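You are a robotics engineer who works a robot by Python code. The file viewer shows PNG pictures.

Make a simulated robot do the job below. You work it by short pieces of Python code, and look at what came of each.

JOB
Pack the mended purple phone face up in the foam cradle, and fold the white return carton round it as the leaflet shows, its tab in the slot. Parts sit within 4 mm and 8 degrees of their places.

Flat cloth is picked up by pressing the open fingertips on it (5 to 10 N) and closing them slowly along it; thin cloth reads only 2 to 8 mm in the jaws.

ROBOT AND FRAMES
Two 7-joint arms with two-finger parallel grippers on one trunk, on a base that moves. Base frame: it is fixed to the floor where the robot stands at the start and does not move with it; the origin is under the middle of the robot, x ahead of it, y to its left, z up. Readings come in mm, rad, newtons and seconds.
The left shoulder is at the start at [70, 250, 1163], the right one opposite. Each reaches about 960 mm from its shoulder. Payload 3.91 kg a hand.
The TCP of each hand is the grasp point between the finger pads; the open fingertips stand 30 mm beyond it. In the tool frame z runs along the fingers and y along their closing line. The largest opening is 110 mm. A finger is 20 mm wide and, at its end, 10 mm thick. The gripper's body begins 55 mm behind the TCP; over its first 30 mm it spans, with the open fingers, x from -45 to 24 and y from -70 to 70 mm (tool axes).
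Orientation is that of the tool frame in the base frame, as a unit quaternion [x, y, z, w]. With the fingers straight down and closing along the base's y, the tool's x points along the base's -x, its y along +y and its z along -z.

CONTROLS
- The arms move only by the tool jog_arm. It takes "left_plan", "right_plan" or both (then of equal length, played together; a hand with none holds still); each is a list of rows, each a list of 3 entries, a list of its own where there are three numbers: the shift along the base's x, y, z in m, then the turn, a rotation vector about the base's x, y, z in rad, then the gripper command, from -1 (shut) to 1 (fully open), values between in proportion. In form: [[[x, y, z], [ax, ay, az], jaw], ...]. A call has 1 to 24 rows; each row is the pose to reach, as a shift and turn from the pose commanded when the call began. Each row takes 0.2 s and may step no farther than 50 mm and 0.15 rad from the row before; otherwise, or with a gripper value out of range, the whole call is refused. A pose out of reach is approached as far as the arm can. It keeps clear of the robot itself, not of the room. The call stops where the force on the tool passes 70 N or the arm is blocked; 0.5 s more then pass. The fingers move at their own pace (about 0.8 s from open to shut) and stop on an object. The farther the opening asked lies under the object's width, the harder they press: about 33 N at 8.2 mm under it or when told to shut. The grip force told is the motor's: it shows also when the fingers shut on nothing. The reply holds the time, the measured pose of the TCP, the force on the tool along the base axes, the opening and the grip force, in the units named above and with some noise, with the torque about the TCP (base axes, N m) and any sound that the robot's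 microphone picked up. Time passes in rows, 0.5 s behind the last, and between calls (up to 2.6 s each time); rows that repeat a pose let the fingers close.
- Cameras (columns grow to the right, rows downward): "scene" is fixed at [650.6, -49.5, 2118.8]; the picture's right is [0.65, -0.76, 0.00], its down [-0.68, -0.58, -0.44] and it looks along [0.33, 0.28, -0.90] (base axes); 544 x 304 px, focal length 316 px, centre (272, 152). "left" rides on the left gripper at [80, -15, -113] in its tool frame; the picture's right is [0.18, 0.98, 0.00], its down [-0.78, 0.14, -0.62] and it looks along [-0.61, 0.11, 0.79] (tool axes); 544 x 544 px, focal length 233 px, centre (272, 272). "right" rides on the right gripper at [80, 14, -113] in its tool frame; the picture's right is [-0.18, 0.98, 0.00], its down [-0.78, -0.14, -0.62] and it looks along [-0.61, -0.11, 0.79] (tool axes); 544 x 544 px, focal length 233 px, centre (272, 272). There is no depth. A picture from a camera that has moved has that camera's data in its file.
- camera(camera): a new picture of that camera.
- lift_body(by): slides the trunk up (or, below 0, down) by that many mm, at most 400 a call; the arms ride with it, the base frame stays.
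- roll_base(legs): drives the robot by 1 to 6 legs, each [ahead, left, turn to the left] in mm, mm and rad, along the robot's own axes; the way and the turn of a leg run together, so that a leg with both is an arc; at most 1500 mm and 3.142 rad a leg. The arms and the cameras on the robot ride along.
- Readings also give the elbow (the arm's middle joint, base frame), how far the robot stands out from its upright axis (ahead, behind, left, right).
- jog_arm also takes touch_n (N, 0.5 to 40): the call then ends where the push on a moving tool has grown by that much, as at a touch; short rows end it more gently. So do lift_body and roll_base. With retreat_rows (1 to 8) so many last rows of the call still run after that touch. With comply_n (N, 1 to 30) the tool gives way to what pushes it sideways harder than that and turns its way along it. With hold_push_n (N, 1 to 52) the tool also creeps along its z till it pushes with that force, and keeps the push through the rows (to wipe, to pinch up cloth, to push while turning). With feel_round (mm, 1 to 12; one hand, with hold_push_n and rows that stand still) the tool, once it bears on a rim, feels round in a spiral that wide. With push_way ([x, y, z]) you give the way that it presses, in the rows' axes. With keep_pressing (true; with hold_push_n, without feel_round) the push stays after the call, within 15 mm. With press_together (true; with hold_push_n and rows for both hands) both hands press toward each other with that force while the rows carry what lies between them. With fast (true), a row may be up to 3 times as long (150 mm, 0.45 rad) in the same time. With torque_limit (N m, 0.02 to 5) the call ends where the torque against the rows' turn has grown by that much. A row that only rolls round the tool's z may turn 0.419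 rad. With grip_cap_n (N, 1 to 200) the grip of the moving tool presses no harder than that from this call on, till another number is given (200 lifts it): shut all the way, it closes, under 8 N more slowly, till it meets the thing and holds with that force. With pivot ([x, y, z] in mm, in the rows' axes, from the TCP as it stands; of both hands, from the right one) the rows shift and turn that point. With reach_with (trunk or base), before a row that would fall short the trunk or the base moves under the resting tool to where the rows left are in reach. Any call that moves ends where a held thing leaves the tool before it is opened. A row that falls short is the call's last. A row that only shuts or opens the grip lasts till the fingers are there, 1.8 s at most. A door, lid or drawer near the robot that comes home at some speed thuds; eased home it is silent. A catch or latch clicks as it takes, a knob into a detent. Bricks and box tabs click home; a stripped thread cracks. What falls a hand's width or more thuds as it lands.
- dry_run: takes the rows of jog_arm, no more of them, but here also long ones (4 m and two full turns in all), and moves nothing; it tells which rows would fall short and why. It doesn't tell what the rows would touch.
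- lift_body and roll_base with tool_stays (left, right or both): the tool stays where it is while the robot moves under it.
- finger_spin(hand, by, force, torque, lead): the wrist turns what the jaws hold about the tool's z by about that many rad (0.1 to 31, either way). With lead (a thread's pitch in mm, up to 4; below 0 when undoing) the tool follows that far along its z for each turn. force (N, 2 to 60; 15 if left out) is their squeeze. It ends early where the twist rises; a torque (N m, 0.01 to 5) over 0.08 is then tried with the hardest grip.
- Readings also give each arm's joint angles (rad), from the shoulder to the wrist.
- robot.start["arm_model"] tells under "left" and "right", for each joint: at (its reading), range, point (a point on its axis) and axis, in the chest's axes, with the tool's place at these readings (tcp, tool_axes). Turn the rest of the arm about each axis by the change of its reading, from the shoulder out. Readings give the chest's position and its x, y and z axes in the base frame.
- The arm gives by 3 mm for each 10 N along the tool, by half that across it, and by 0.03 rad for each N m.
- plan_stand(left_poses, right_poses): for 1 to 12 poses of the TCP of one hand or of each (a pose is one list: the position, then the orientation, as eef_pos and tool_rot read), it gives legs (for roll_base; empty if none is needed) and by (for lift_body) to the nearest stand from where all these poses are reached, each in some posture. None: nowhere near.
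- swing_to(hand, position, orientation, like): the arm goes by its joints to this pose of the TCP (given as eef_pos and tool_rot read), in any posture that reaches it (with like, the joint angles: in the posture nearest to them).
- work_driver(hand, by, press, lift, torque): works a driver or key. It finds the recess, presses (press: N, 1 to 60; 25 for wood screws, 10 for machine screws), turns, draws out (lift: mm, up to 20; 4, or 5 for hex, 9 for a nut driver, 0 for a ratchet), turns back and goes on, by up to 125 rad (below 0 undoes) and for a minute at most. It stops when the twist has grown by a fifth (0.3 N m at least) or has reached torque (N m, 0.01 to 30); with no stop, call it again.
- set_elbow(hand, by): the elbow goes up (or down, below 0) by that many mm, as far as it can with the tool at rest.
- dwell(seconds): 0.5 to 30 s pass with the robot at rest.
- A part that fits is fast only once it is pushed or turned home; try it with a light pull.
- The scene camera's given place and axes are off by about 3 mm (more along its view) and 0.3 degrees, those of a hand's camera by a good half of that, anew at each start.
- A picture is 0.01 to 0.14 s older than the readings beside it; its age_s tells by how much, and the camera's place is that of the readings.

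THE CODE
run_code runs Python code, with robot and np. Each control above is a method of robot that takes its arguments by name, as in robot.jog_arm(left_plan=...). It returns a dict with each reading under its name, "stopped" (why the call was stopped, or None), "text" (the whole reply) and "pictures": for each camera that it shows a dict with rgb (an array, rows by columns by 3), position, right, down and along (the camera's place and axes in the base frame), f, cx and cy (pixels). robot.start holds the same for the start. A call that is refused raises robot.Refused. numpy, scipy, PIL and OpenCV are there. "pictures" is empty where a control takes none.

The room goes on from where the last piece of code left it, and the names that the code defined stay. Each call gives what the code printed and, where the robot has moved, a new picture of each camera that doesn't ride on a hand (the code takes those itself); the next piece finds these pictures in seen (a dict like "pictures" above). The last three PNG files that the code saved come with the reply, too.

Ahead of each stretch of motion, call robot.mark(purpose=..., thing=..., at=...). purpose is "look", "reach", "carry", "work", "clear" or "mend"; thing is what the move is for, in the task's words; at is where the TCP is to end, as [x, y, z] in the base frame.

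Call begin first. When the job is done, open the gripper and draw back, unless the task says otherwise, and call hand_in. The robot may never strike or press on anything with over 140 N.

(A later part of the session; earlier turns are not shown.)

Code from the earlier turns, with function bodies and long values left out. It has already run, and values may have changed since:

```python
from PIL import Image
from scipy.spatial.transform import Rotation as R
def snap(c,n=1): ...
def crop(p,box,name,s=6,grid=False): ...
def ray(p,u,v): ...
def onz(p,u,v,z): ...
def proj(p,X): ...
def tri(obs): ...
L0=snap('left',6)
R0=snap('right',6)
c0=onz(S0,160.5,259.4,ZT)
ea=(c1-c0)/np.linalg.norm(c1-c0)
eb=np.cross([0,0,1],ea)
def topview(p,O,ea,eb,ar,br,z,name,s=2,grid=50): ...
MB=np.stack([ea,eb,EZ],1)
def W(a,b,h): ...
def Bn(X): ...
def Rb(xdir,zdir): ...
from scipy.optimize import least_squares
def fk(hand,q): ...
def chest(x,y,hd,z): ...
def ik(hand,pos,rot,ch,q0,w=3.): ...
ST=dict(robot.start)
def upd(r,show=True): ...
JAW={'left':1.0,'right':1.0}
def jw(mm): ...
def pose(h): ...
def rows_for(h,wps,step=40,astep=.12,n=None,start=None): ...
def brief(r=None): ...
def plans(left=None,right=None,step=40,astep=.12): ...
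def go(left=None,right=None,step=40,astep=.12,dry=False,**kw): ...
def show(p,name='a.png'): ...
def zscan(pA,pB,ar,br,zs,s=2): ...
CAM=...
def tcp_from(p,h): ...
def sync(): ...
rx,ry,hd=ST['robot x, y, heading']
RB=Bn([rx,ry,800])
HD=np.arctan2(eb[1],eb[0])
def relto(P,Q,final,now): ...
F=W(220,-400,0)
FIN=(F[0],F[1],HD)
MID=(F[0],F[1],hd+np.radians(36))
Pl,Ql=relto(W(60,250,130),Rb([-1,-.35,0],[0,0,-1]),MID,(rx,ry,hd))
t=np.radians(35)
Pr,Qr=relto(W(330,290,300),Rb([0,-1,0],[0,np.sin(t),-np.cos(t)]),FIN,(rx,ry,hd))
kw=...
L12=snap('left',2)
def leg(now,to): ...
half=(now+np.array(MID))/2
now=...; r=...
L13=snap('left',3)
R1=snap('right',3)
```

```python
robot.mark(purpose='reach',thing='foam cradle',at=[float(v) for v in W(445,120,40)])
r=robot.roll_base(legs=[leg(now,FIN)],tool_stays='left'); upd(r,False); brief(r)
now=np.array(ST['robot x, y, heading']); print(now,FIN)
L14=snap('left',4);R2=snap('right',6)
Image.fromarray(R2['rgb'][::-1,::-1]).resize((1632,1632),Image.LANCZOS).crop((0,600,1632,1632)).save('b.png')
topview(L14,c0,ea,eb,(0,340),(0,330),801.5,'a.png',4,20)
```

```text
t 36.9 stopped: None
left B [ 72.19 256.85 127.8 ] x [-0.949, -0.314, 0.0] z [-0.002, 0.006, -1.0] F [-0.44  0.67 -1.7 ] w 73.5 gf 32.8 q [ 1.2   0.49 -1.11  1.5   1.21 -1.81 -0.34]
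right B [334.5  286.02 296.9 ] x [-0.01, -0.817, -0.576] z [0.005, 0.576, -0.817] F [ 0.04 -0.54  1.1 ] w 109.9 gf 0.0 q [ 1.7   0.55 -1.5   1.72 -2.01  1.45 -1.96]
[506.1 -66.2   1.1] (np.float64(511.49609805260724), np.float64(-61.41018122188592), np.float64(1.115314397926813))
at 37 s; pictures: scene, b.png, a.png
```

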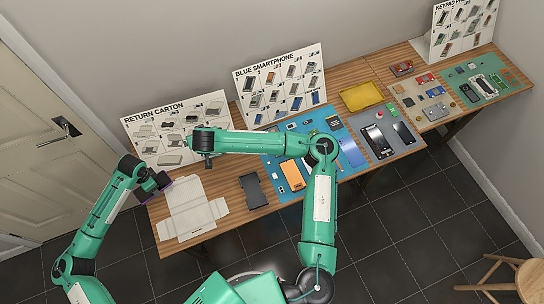

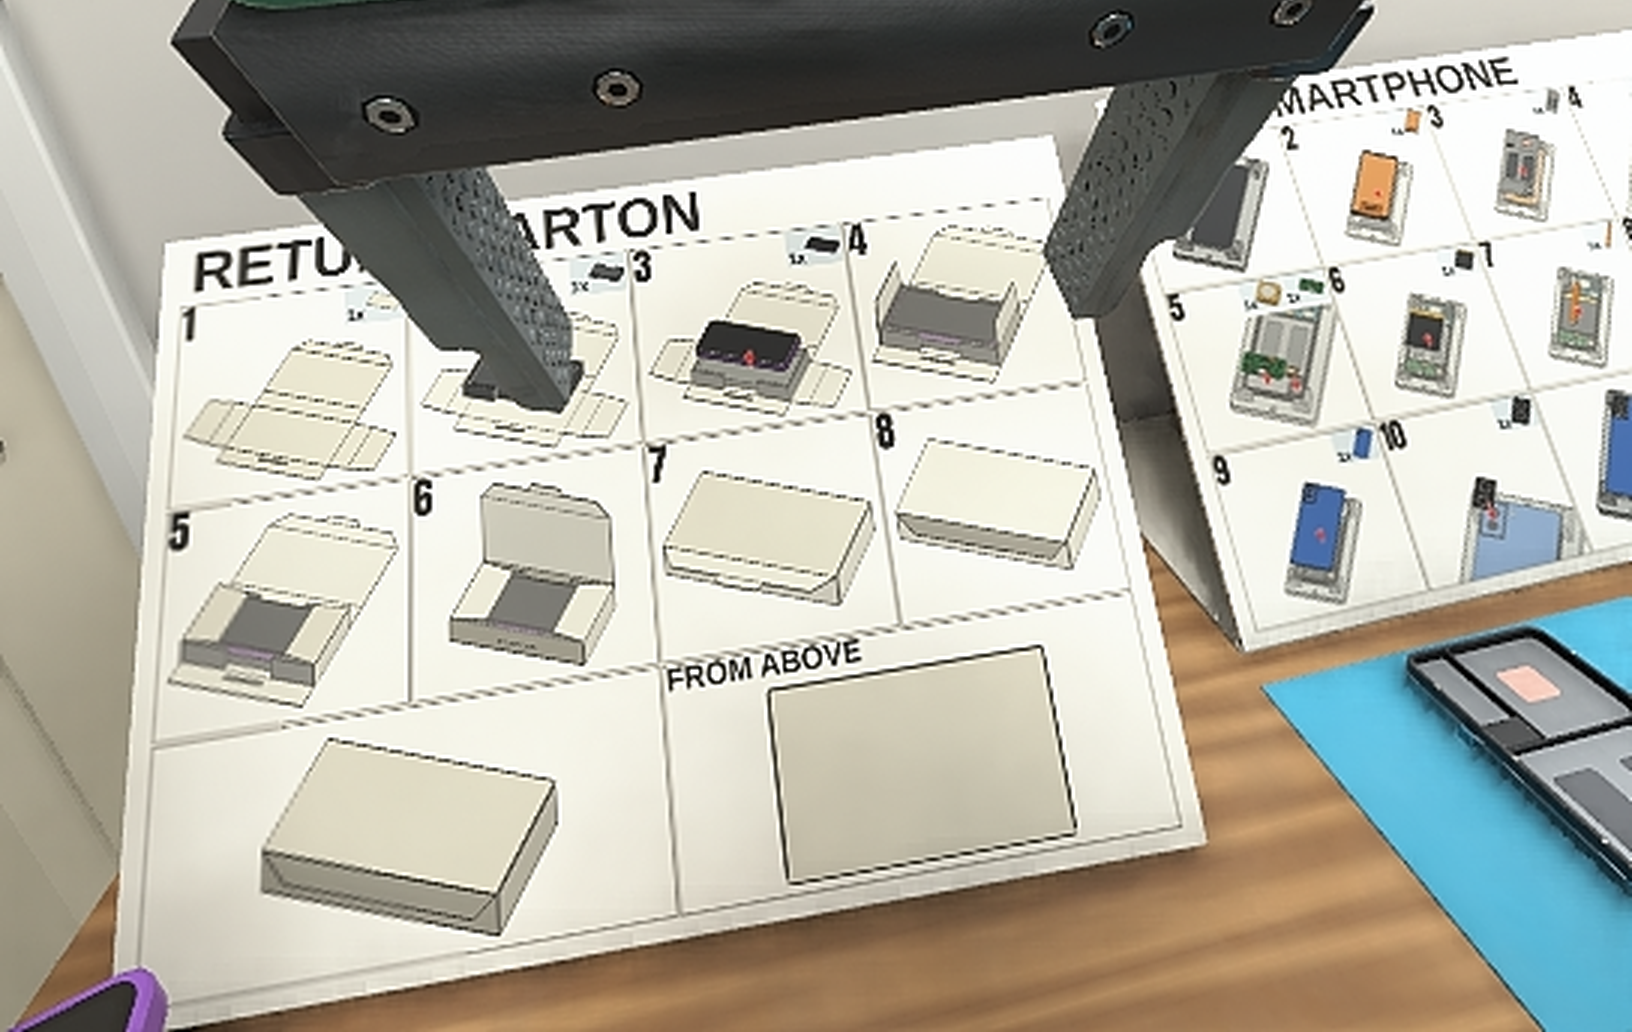

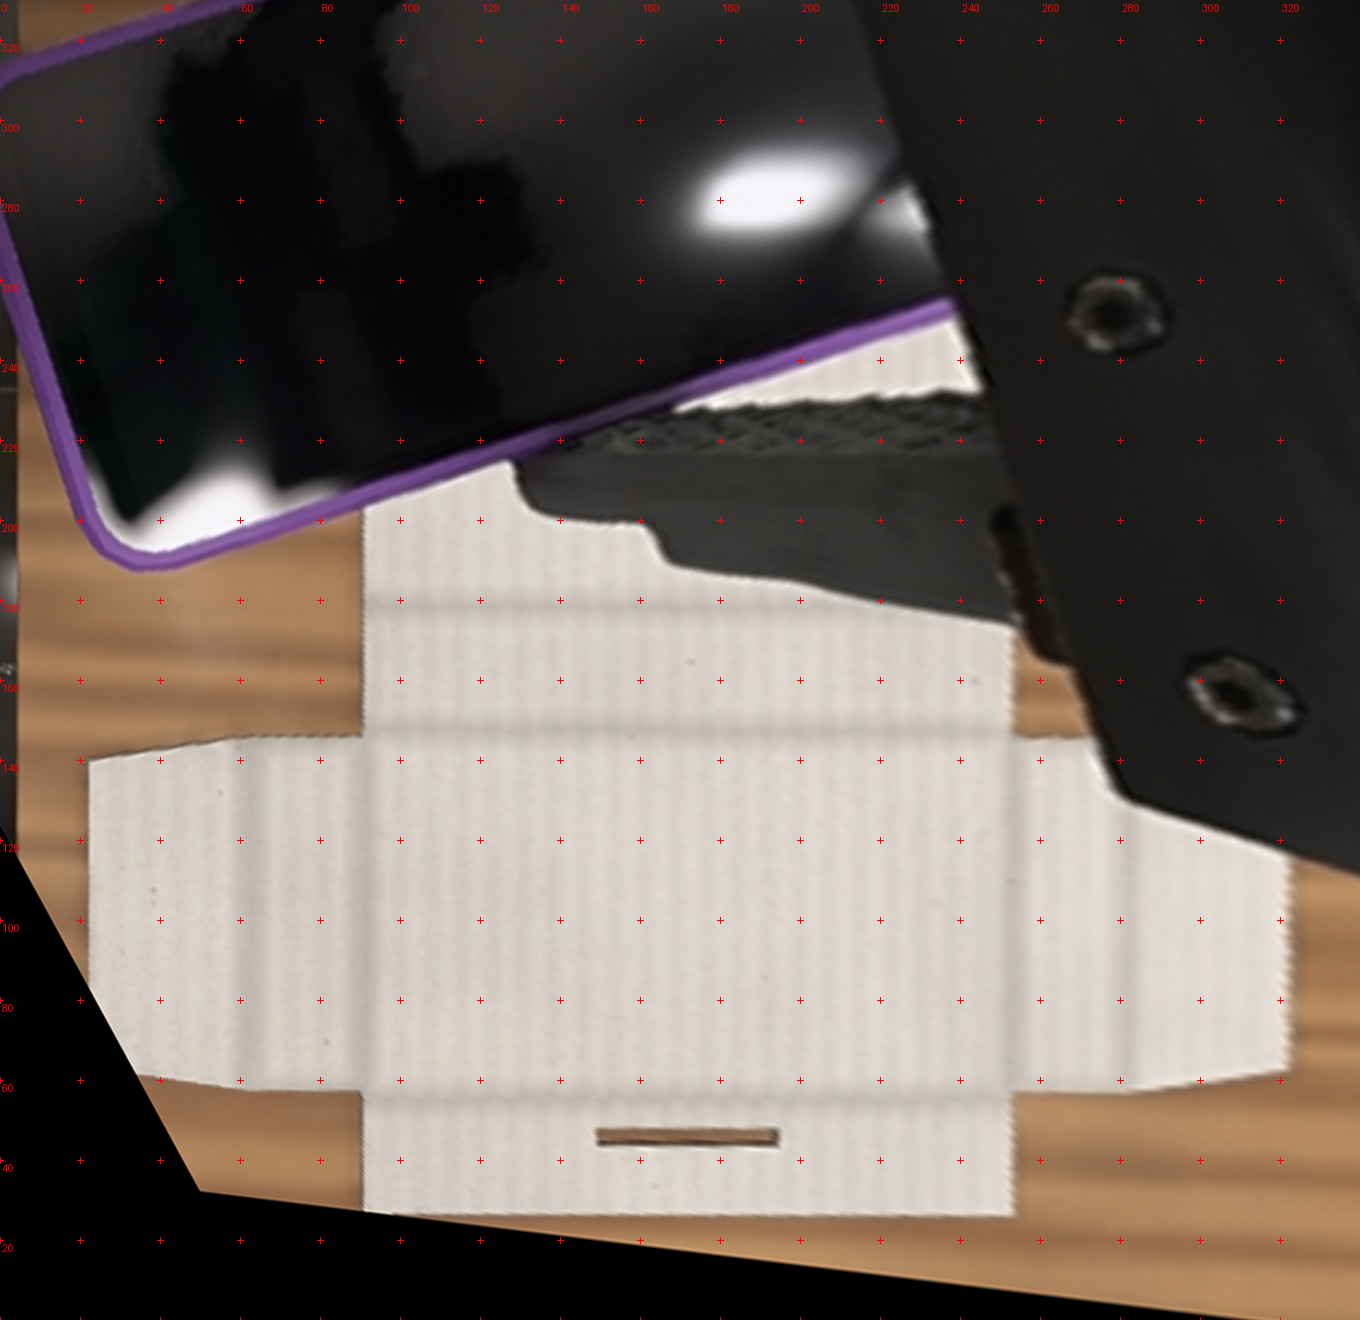

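```python
Rf=dict(R2);Rf['rgb']=R2['rgb'][::-1,::-1].copy()
crop(Rf,(205,265,385,415),'a.png',8)
crop(Rf,(45,340,225,520),'b.png',8)
crop(L14,(0,0,240,340),'c.png',4,20)
```

```text
at 37 s; pictures: a.png, b.png, c.png
```

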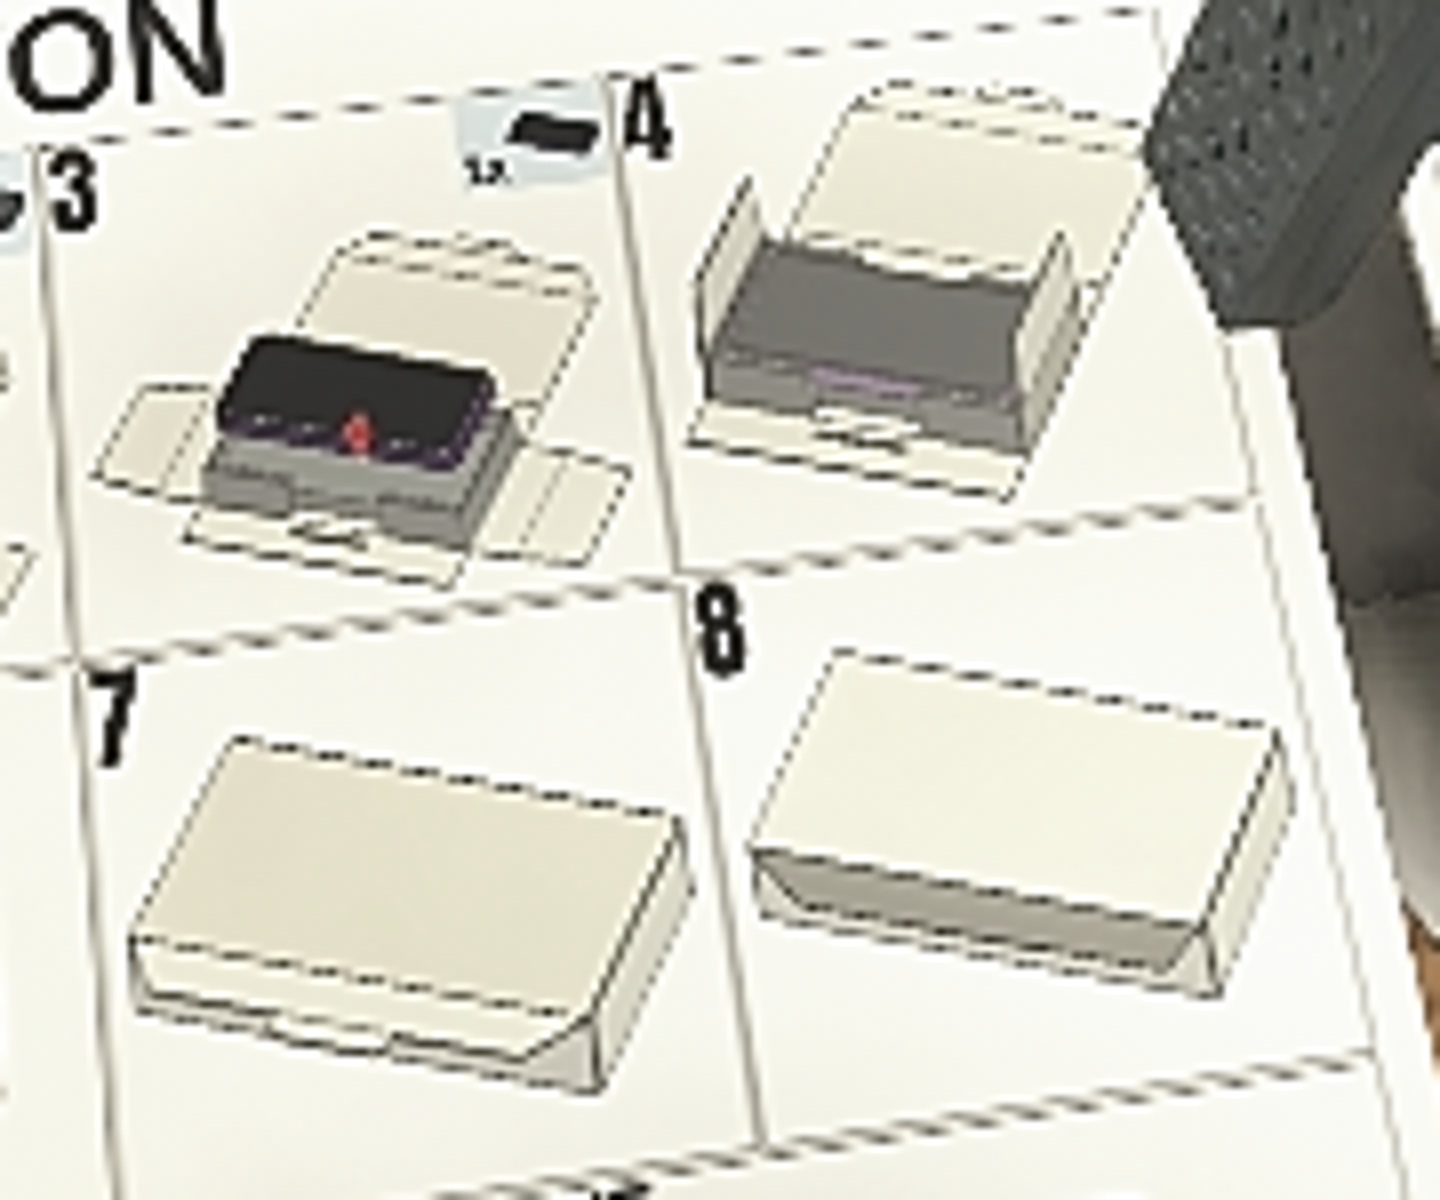

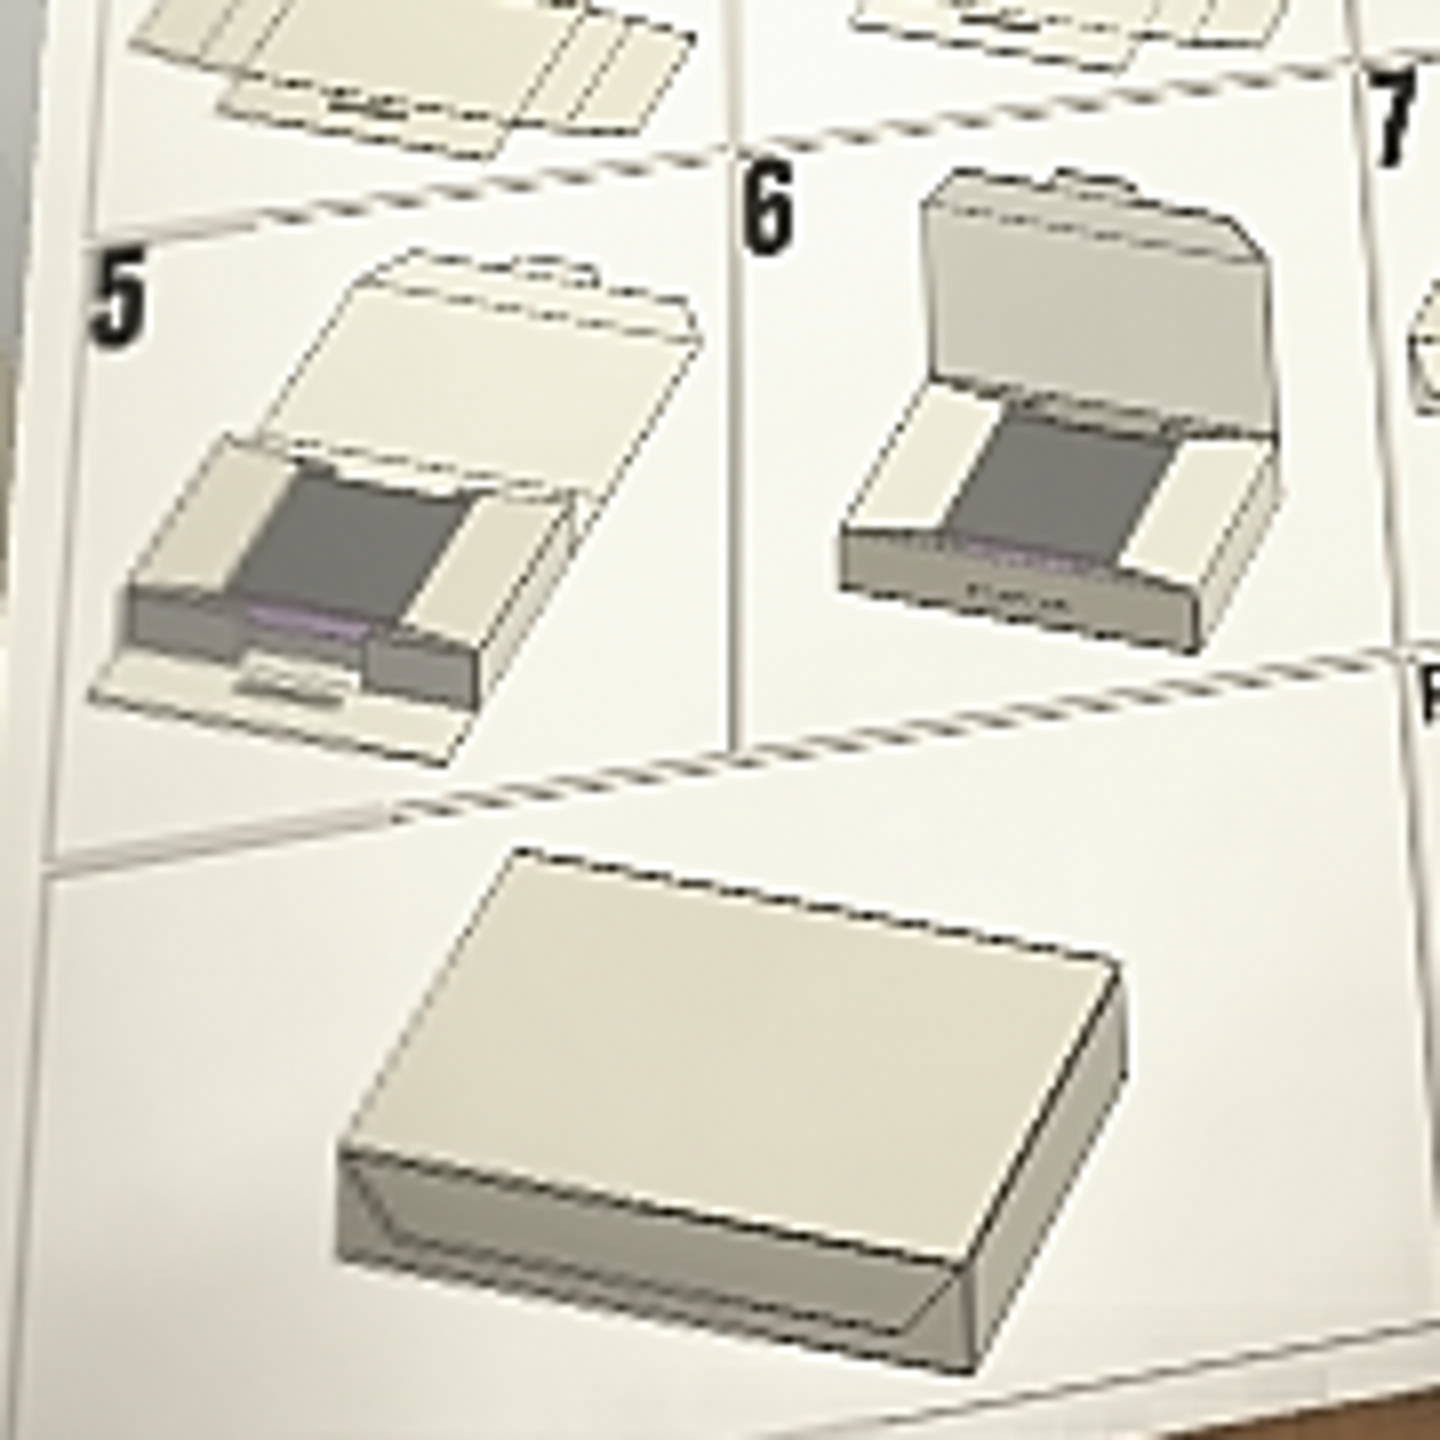

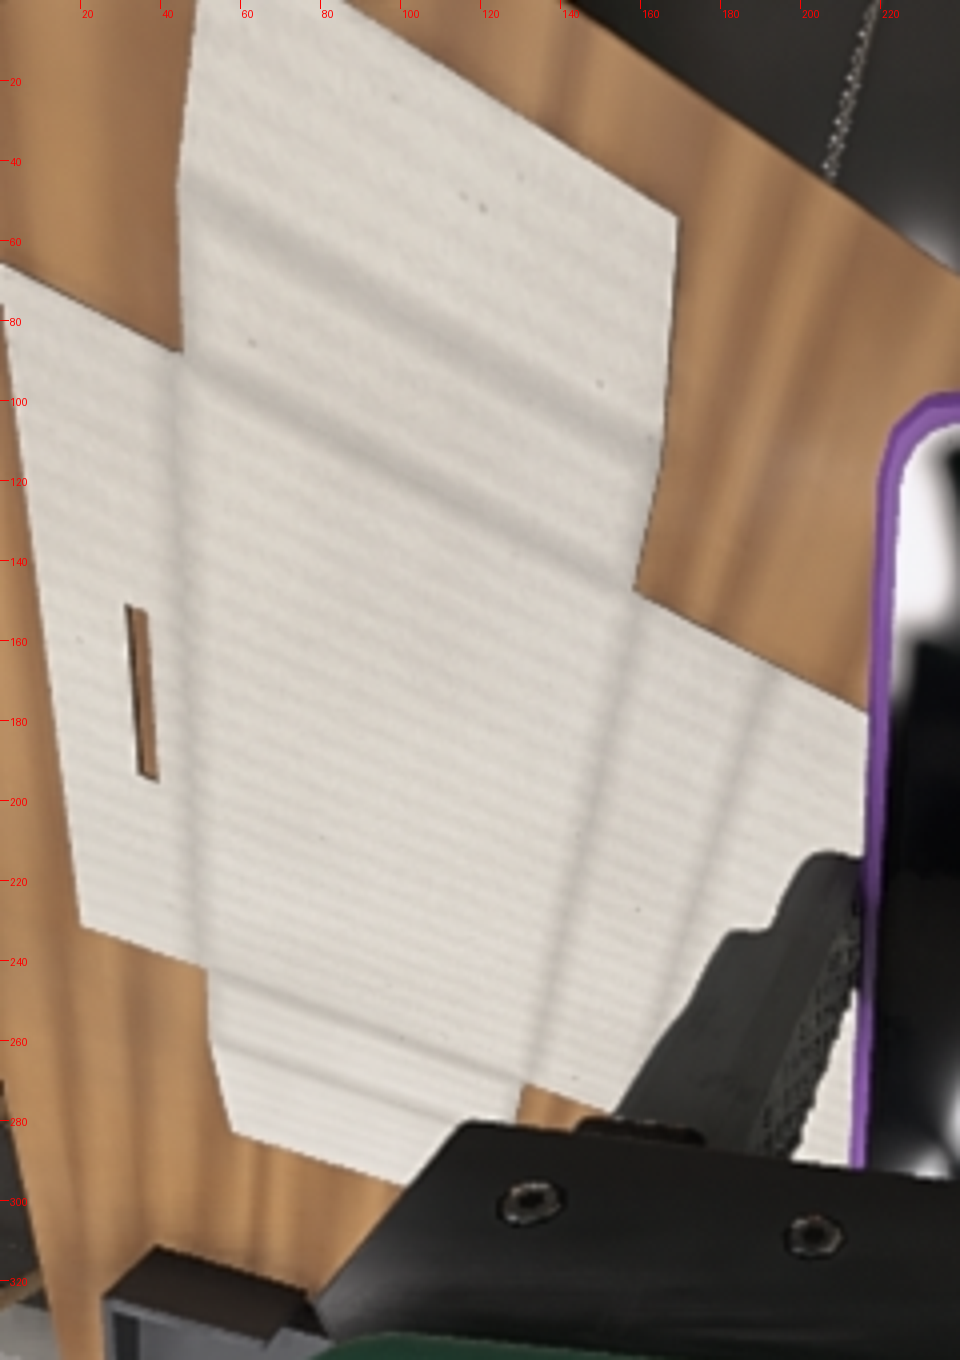

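```python
sync()
Qc=Rb([-.05,-1,0],[0,0,-1])
robot.mark(purpose='reach',thing='foam cradle',at=[float(v) for v in W(446,110,35)])
go(right=[(W(446,110,125),Qc,jw(92))],step=35)
R3=snap('right',6); show(R3,'a.png'); print(Bn(R3['position']))
topview(R3,c0,ea,eb,(370,520),(10,210),826,'b.png',6,10)
topview(R3,c0,ea,eb,(80,420),(0,330),801.5,'c.png',4,20)
```

```text
t 39.6 stopped: None
left B [ 72.64 257.07 127.6 ] x [-0.949, -0.314, 0.002] z [-0.004, 0.005, -1.0] F [-0.13  0.49 -1.8 ] w 73.5 gf 33.0 q [ 1.2   0.49 -1.11  1.5   1.21 -1.81 -0.35]
right B [445.14 109.94 122.4 ] x [-0.047, -0.999, 0.002] z [-0.001, -0.002, -1.0] F [ 0.89 -0.45 -0.3 ] w 91.9 gf 0.0 q [ 1.45  0.89 -1.56  2.02 -1.67  1.52 -1.97]
right joints allow a turn about the tool's z of : [4.887, -1.047]
[426.47  31.2  237.1 ]
at 40 s; pictures: scene, a.png, b.png, c.png
```

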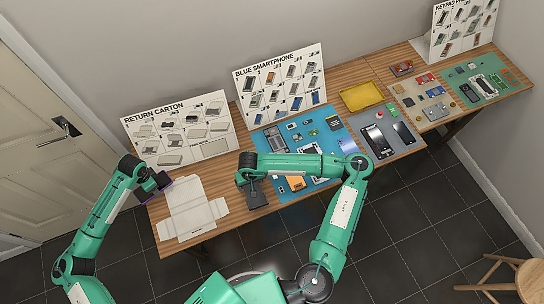

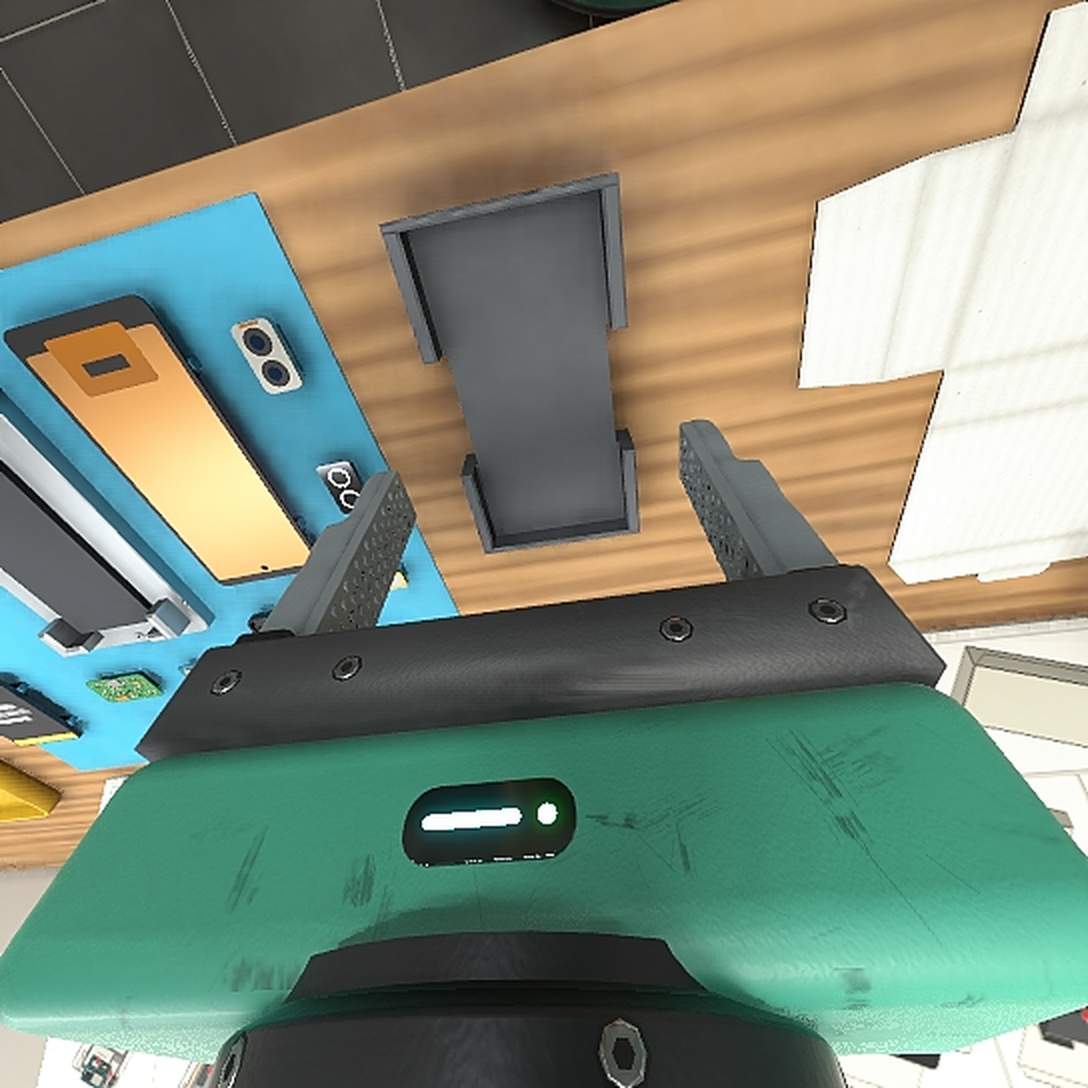

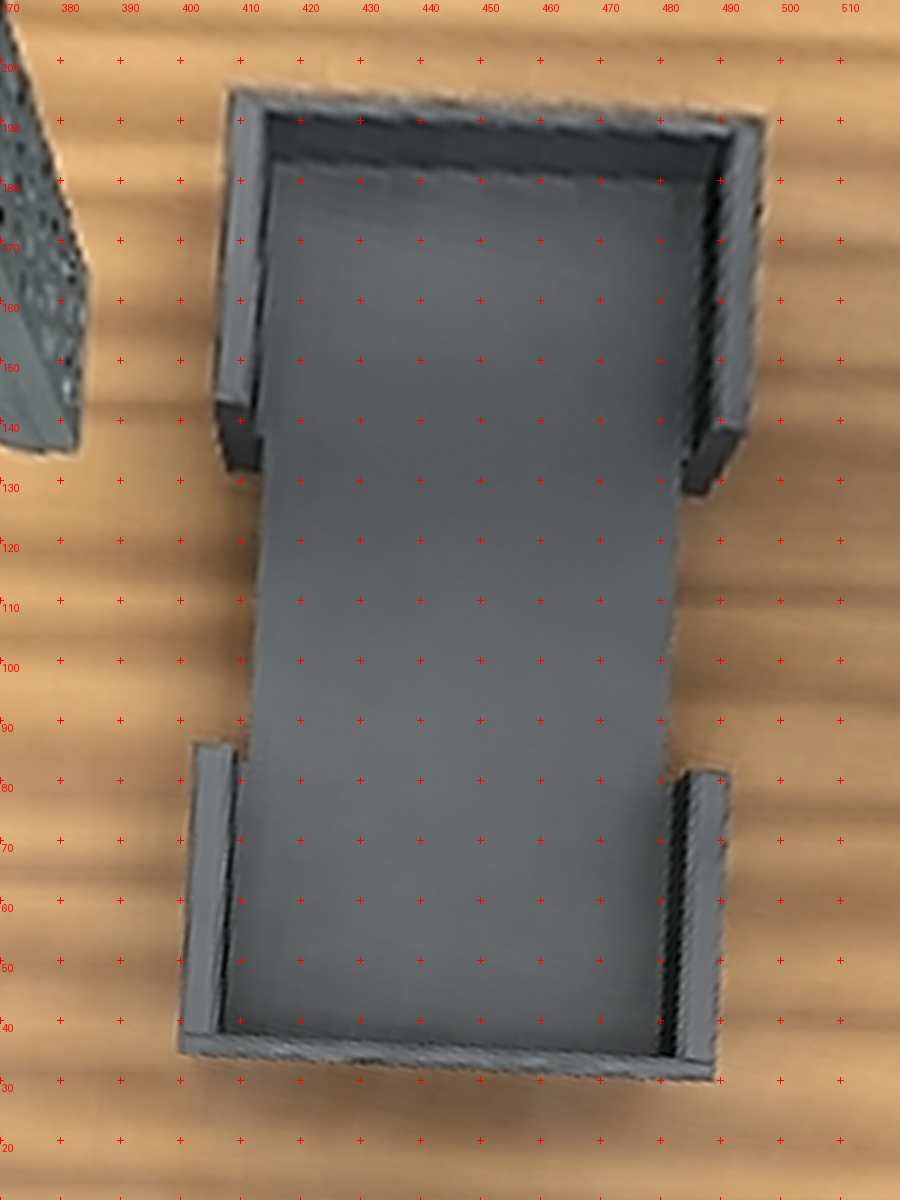

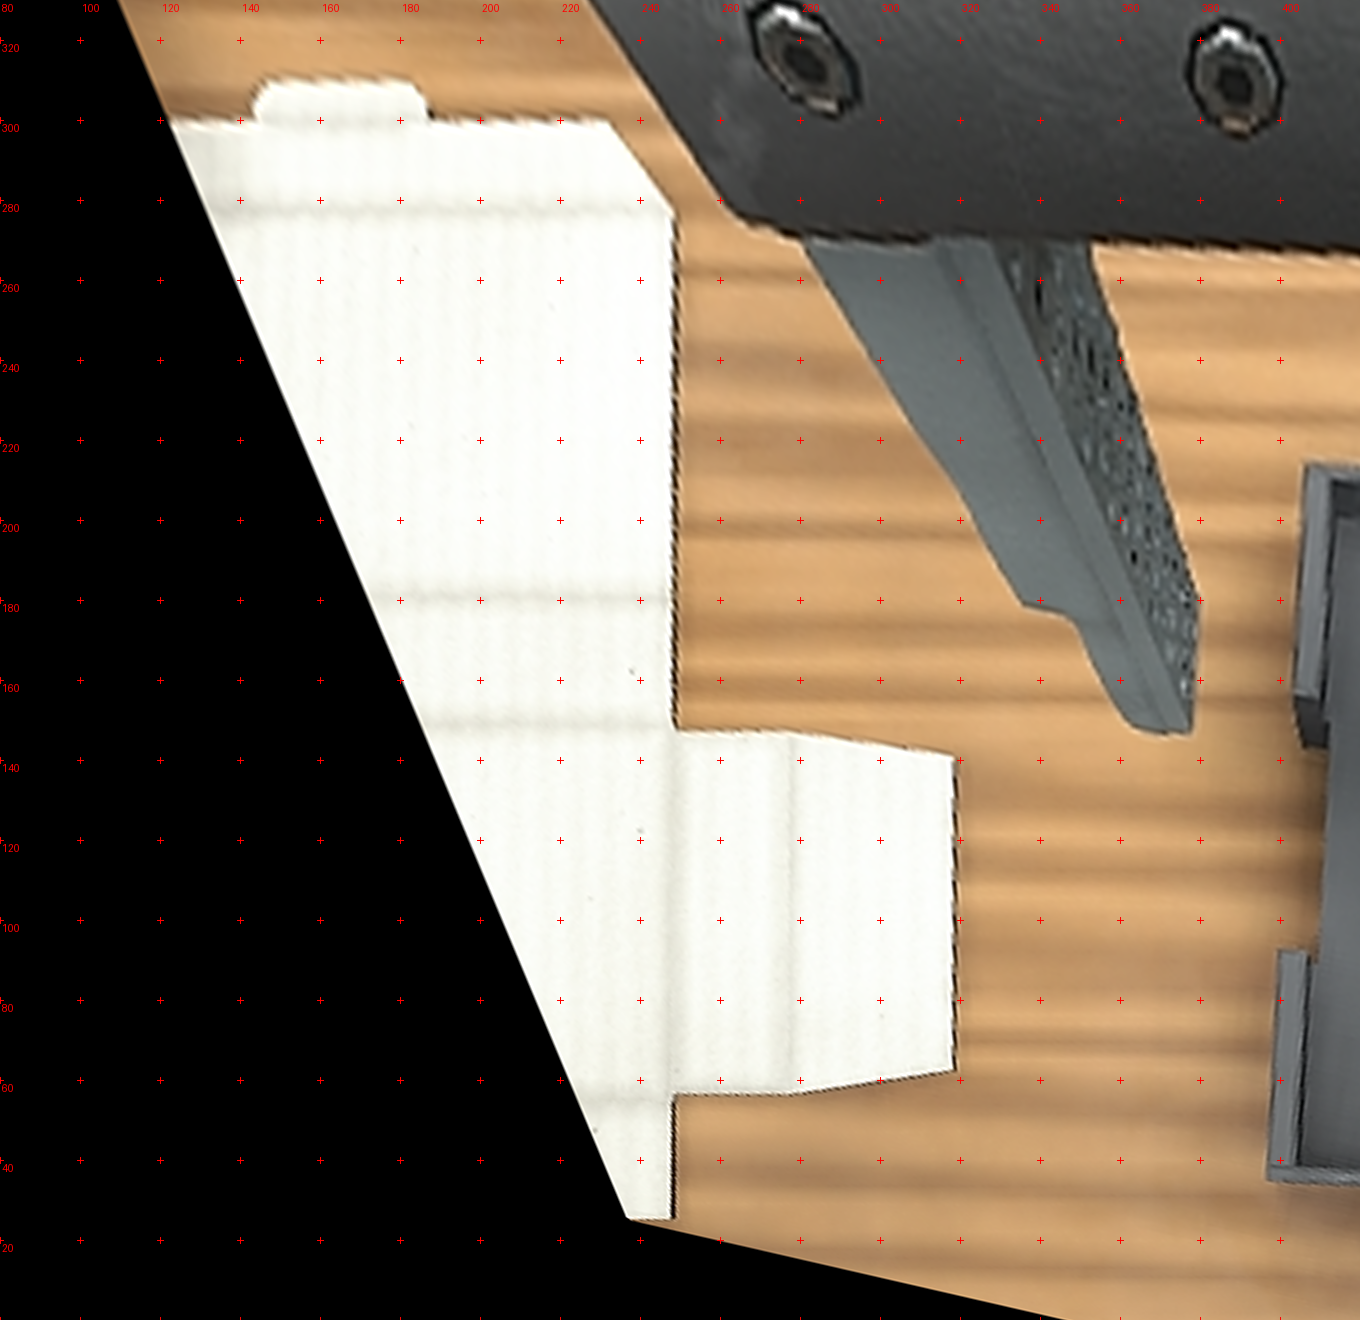

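```python
from scipy.ndimage import map_coordinates, gaussian_filter
# carton edges as functions of parameters
names=['a','b','th','hl','hw','fr','fe','fw','fc','le','lf']
g0=np.array([171,101.5,0,81.5,44.5,-75.5,150.5,38.5,111,173,195])
def edges(g):
    a,b,th,hl,hw,fr,fe,fw,fc,le,lf=g; E=[]
    for s in(-1,1):
        E+=[((s*hl,fr),(s*hl,-hw)),((s*hl,-hw),(s*fc,-hw)),((s*fc,-hw),(s*fe,-fw)),((s*fe,-fw),(s*fe,fw)),((s*fe,fw),(s*fc,hw)),((s*fc,hw),(s*hl,hw)),((s*hl,hw),(s*hl,le)),((s*60,lf),(s*26,lf))]
    E.append(((-hl,fr),(hl,fr)))
    Rm=np.array([[np.cos(th),-np.sin(th)],[np.sin(th),np.cos(th)]])
    return np.array(E)@Rm.T+[a,b]
def detect(p,g,h=1.5,rng=7):
    im=p['rgb'].astype(float); out=[]
    for k,(A,B) in enumerate(edges(g)):
        L=np.linalg.norm(B-A); t=(B-A)/L; n=np.array([-t[1],t[0]])
        for s in np.arange(7,L-6,4):
            ds=np.arange(-rng,rng+.01,.25); P=A+t*s+ds[:,None]*n
            uv=proj(p,c0+np.c_[P,np.full(len(P),h)]@MB.T)
            if uv.min()<1 or uv.max()>543: continue
            c=np.stack([map_coordinates(im[...,i],[uv[:,1]-.5,uv[:,0]-.5],order=1) for i in range(3)],1)
            e0,e1=c[:3].mean(0),c[-3:].mean(0)
            wood=lambda e:e[0]-e[2]>45 and e[0]>110 and e[1]>e[2]+15
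            white=lambda e:e[2]>170 and e[0]-e[2]<30
            if wood(e0) and white(e1): pass
            elif wood(e1) and white(e0): c=c[::-1];uv=uv[::-1];e0,e1=e1,e0
            else: continue
            y=c[:,2]; m=(e0[2]+e1[2])/2; i=np.where(y<m)[0].max()
            f=(m-y[i])/(y[i+1]-y[i]); out.append((k,*(uv[i]*(1-f)+uv[i+1]*f)))
    return np.array(out)
def corr(p,d):
    M=np.stack([p['right'],p['down'],p['along']],1)
    q=dict(p); q['position']=p['position']+M@d[:3]; M2=M@R.from_rotvec(d[3:6]).as_matrix()
    q['right'],q['down'],q['along']=M2.T; return q
def onz_v(p,uv,z):
    d=p['along']+np.outer((uv[:,0]-p['cx'])/p['f'],p['right'])+np.outer((uv[:,1]-p['cy'])/p['f'],p['down'])
    return (p['position']+d*((z-p['position'][2])/d[:,2])[:,None]-c0)@MB
def toolcam(h): return dict(position=CAM[h][0],right=CAM[h][1][:,0],down=CAM[h][1][:,1],along=CAM[h][1][:,2],f=233.2,cx=272,cy=272)
pics=[('left',L0),('left',L13),('left',L14),('right',R0),('right',R3)]
dets=[detect(p,g0) for h,p in pics]; print([len(d) for d in dets])
def tiles(p,pts,name,r=12,s=14):
    ims=[]
    for u,v in pts:
        crop(p,(int(u)-r,int(v)-r,int(u)+r,int(v)+r),'t.png',s,4); ims.append(np.array(Image.open('t.png')))
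    Image.fromarray(np.vstack([np.hstack(ims[i:i+4]) for i in range(0,len(ims),4)])).save(name)
tiles(L0,[(132,300),(203,309),(357,327),(415,333),(188,211),(190,236),(352,237),(343,259)],'a.png')
tiles(R0,[(113,341),(173,333),(338,314),(413,305),(187,239),(196,260),(354,210),(353,236)],'b.png')
import os; os.remove('t.png')
```

```text
[129, 111, 104, 38, 83]
at 40 s; pictures: a.png, b.png
```

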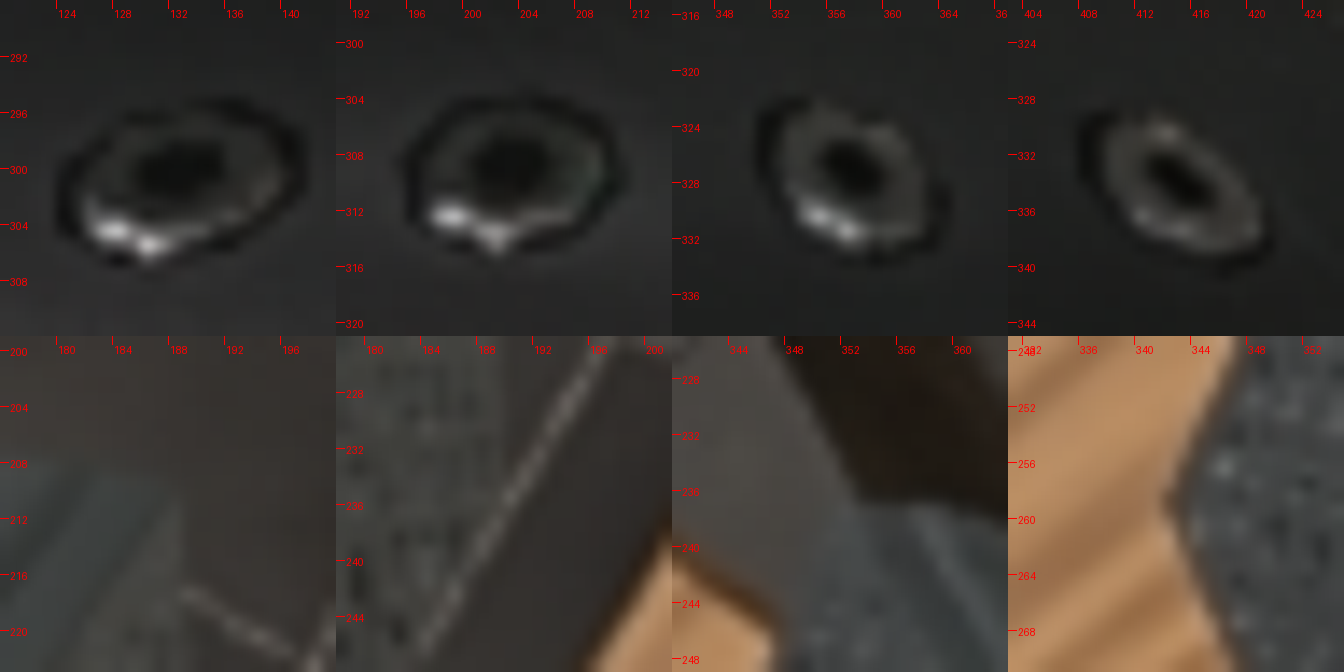

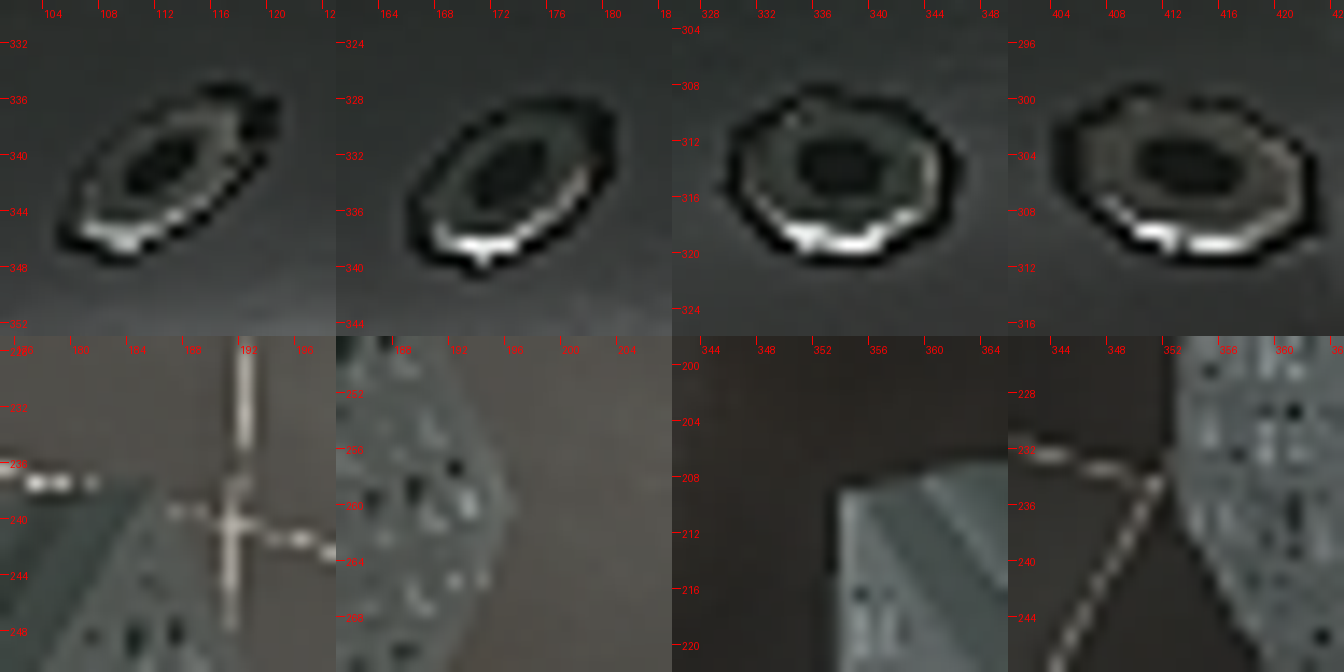

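```python
feat={'left':[(132.9,299.9),(203.5,308.8),(357.9,326.9),(415.3,333.6),(188.8,209.4),(189.6,236),(353.2,236.9),(342.3,259)],
      'right':[(112.5,340.8),(173.3,333.4),(337.9,313.9),(413.9,304.9),(186,237.5),(196.3,260.3),(353.9,209),(352.9,235.5)]}
wd={'left':110.3,'right':109.9}
def edge_res(p,g,det,h=1.5):
    E=edges(g)[det[:,0].astype(int)]
    A=proj(p,c0+np.c_[E[:,0],np.full(len(E),h)]@MB.T);B=proj(p,c0+np.c_[E[:,1],np.full(len(E),h)]@MB.T)
    t=B-A;t/=np.linalg.norm(t,axis=1)[:,None]; d=det[:,1:]-A
    return t[:,0]*d[:,1]-t[:,1]*d[:,0]
def calib(pics,dets):
    def f(x):
        D={'left':x[:6],'right':x[6:12]}; g=x[12:23]; sx,sz,y1,y2,fx,fz,dy,hh=x[23:31]; res=[]
        for h in D:
            res+=[D[h][:3]/[1.3,1.3,2.5],D[h][3:]/.003]
            w=wd[h]/2+dy
            X=[(sx,-y2,sz),(sx,-y1,sz),(sx,y1,sz),(sx,y2,sz),(fx,-w,fz),(-fx,-w,fz),(fx,w,fz),(-fx,w,fz)]
            res.append(((proj(corr(toolcam(h),D[h]),X)-feat[h])/.4).ravel())
        res.append([(fx-10)/.3,(fz-30)/.5,dy/1.,(hh-1.2)/.5])
        for i,((h,p),d) in enumerate(zip(pics,dets)):
            e=x[31+6*i:37+6*i]; res+=[e[:3]/.4,e[3:]/.001]
            res.append(edge_res(corr(p,D[h]+e),g,d,hh)/.6)
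        return np.concatenate(res)
    s=least_squares(f,np.r_[np.zeros(12),g0,18,-55,30,55,10,30,0,1.2,np.zeros(6*len(pics))],loss='soft_l1',x_scale='jac')
    x=s.x; sd=np.sqrt(np.diag(np.linalg.inv(s.jac.T@s.jac)))
    print('L',x[:3],x[3:6]*1000,'R',x[6:9],x[9:12]*1000); print(sd[:12])
    print(dict(zip(names,x[12:23].round(3).tolist()))); print(x[23:31]); print(x[31:].reshape(-1,6)*[1,1,1,1000,1000,1000]); print(s.cost,len(s.fun),s.fun[:44])
    return {'left':x[:6],'right':x[6:12]},x[12:23]
DC,G=calib(pics,dets)
def csnap(h,n=4):
    p=snap(h,n); q=corr(p,DC[h]); q['raw']=p; return q
R3c=corr(R3,DC['right'])
topview(R3c,c0,ea,eb,(370,520),(10,210),826,'b.png',6,10)
```

```text
L [0.39 0.63 0.98] [-0.28  1.03  0.67] R [ 1.68 -0.02  5.86] [ 2.44  0.06 -1.01]
[0.24 0.42 1.14 0.   0.   0.   0.26 0.43 1.09 0.   0.   0.  ]
{'a': 170.812, 'b': 102.606, 'th': -0.001, 'hl': 80.908, 'hw': 43.981, 'fr': -74.811, 'fe': 149.454, 'fw': 38.208, 'fc': 110.634, 'le': 29257267831.76, 'lf': 192.318}
[ 22.99 -62.86  25.21  45.98   9.71  30.41   0.59   1.73]
[[ 0.34  0.17  0.29 -0.62  2.04 -0.37]
 [-0.2   0.41  0.01 -0.31 -0.68  0.  ]
 [ 0.63 -0.62 -0.99  1.31  0.    0.36]
 [-0.05 -0.13  0.11  0.37 -0.26 -0.88]
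 [-0.55 -0.73  0.03  0.2  -0.36 -0.64]]
32.24117804672074 543 [ 0.3   0.48  0.39 -0.09  0.34  0.22 -0.17  0.19  0.18 -0.89 -0.03  0.06 -0.19  0.47 -0.29  0.57  0.46 -0.31 -1.5  -0.77  0.6   0.41  1.29 -0.01
  2.35  0.81  0.02 -0.34 -0.14 -0.73 -0.07 -0.11  0.09  0.25 -0.04  0.43 -0.33 -1.24  0.65 -0.14  0.57  0.88  0.45  2.36]
at 40 s; pictures: b.png
```

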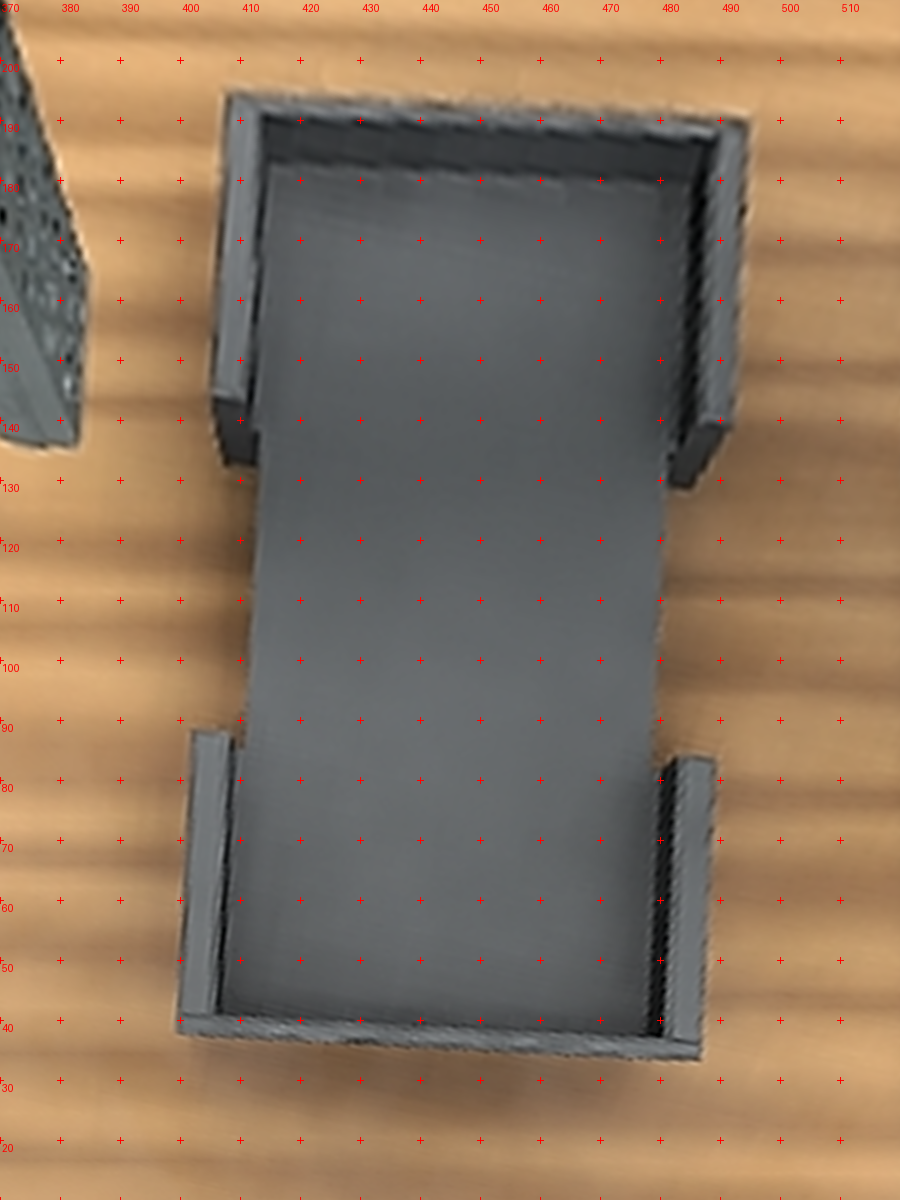

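```python
G[9]=171
sync()
Qc=Rb([-.053,-1,0],[0,0,-1])
robot.mark(purpose='reach',thing='foam cradle',at=[float(v) for v in W(447.4,115,32.5)])
go(right=[(W(447.4,115,65),Qc,jw(86)),(W(447.4,115,42),None,None),(W(447.4,115,32.5),None,None)],step=25)
R4=csnap('right',3); print(Bn(tcp_from(R4['raw'],'right')[0]))
r=robot.jog_arm(right_plan=[[[0,0,0],[0,0,0],jw(67)]]*2); upd(r,False); JAW['right']=jw(67); brief(r)
R5=csnap('right',4); print(Bn(tcp_from(R5['raw'],'right')[0]))
topview(R4,c0,ea,eb,(370,520),(10,210),824,'a.png',6,10)
topview(R5,c0,ea,eb,(370,520),(10,210),824,'b.png',6,10)
```

```text
t 40.9 stopped: None
left B [ 72.72 256.9  127.8 ] x [-0.949, -0.314, 0.002] z [-0.004, 0.005, -1.0] F [ 0.5   1.25 -1.2 ] w 73.5 gf 32.8 q [ 1.2   0.49 -1.11  1.5   1.21 -1.81 -0.35]
right B [448.27 115.37  31.9 ] x [-0.055, -0.999, -0.002] z [0.001, 0.002, -1.0] F [ 0.63  0.08 -0.5 ] w 85.1 gf 0.1 q [ 1.33  0.86 -1.65  1.94 -1.82  1.39 -1.99]
right joints allow a turn about the tool's z of : [5.061, -1.047]
[449.53 116.57  33.85]
t 41.9 stopped: None
left B [ 72.68 256.99 127.7 ] x [-0.949, -0.314, 0.002] z [-0.004, 0.005, -1.0] F [ 0.04 -0.09 -1.6 ] w 73.5 gf 33.3 q [ 1.2   0.49 -1.11  1.5   1.21 -1.81 -0.35]
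right B [448.22 115.46  32.2 ] x [-0.055, -0.999, 0.0] z [0.0, 0.0, -1.0] F [0.37 1.07 1.3 ] w 71.3 gf 16.0 q [ 1.33  0.86 -1.65  1.94 -1.81  1.39 -1.99]
left_mean force : [-0.11, -0.13, -1.71]
right_mean force : [0.3, 0.26, 0.3]
right joints allow a turn about the tool's z of : [5.061, -1.047]
[449.38 116.65  34.17]
at 42 s; pictures: scene, a.png, b.png
```

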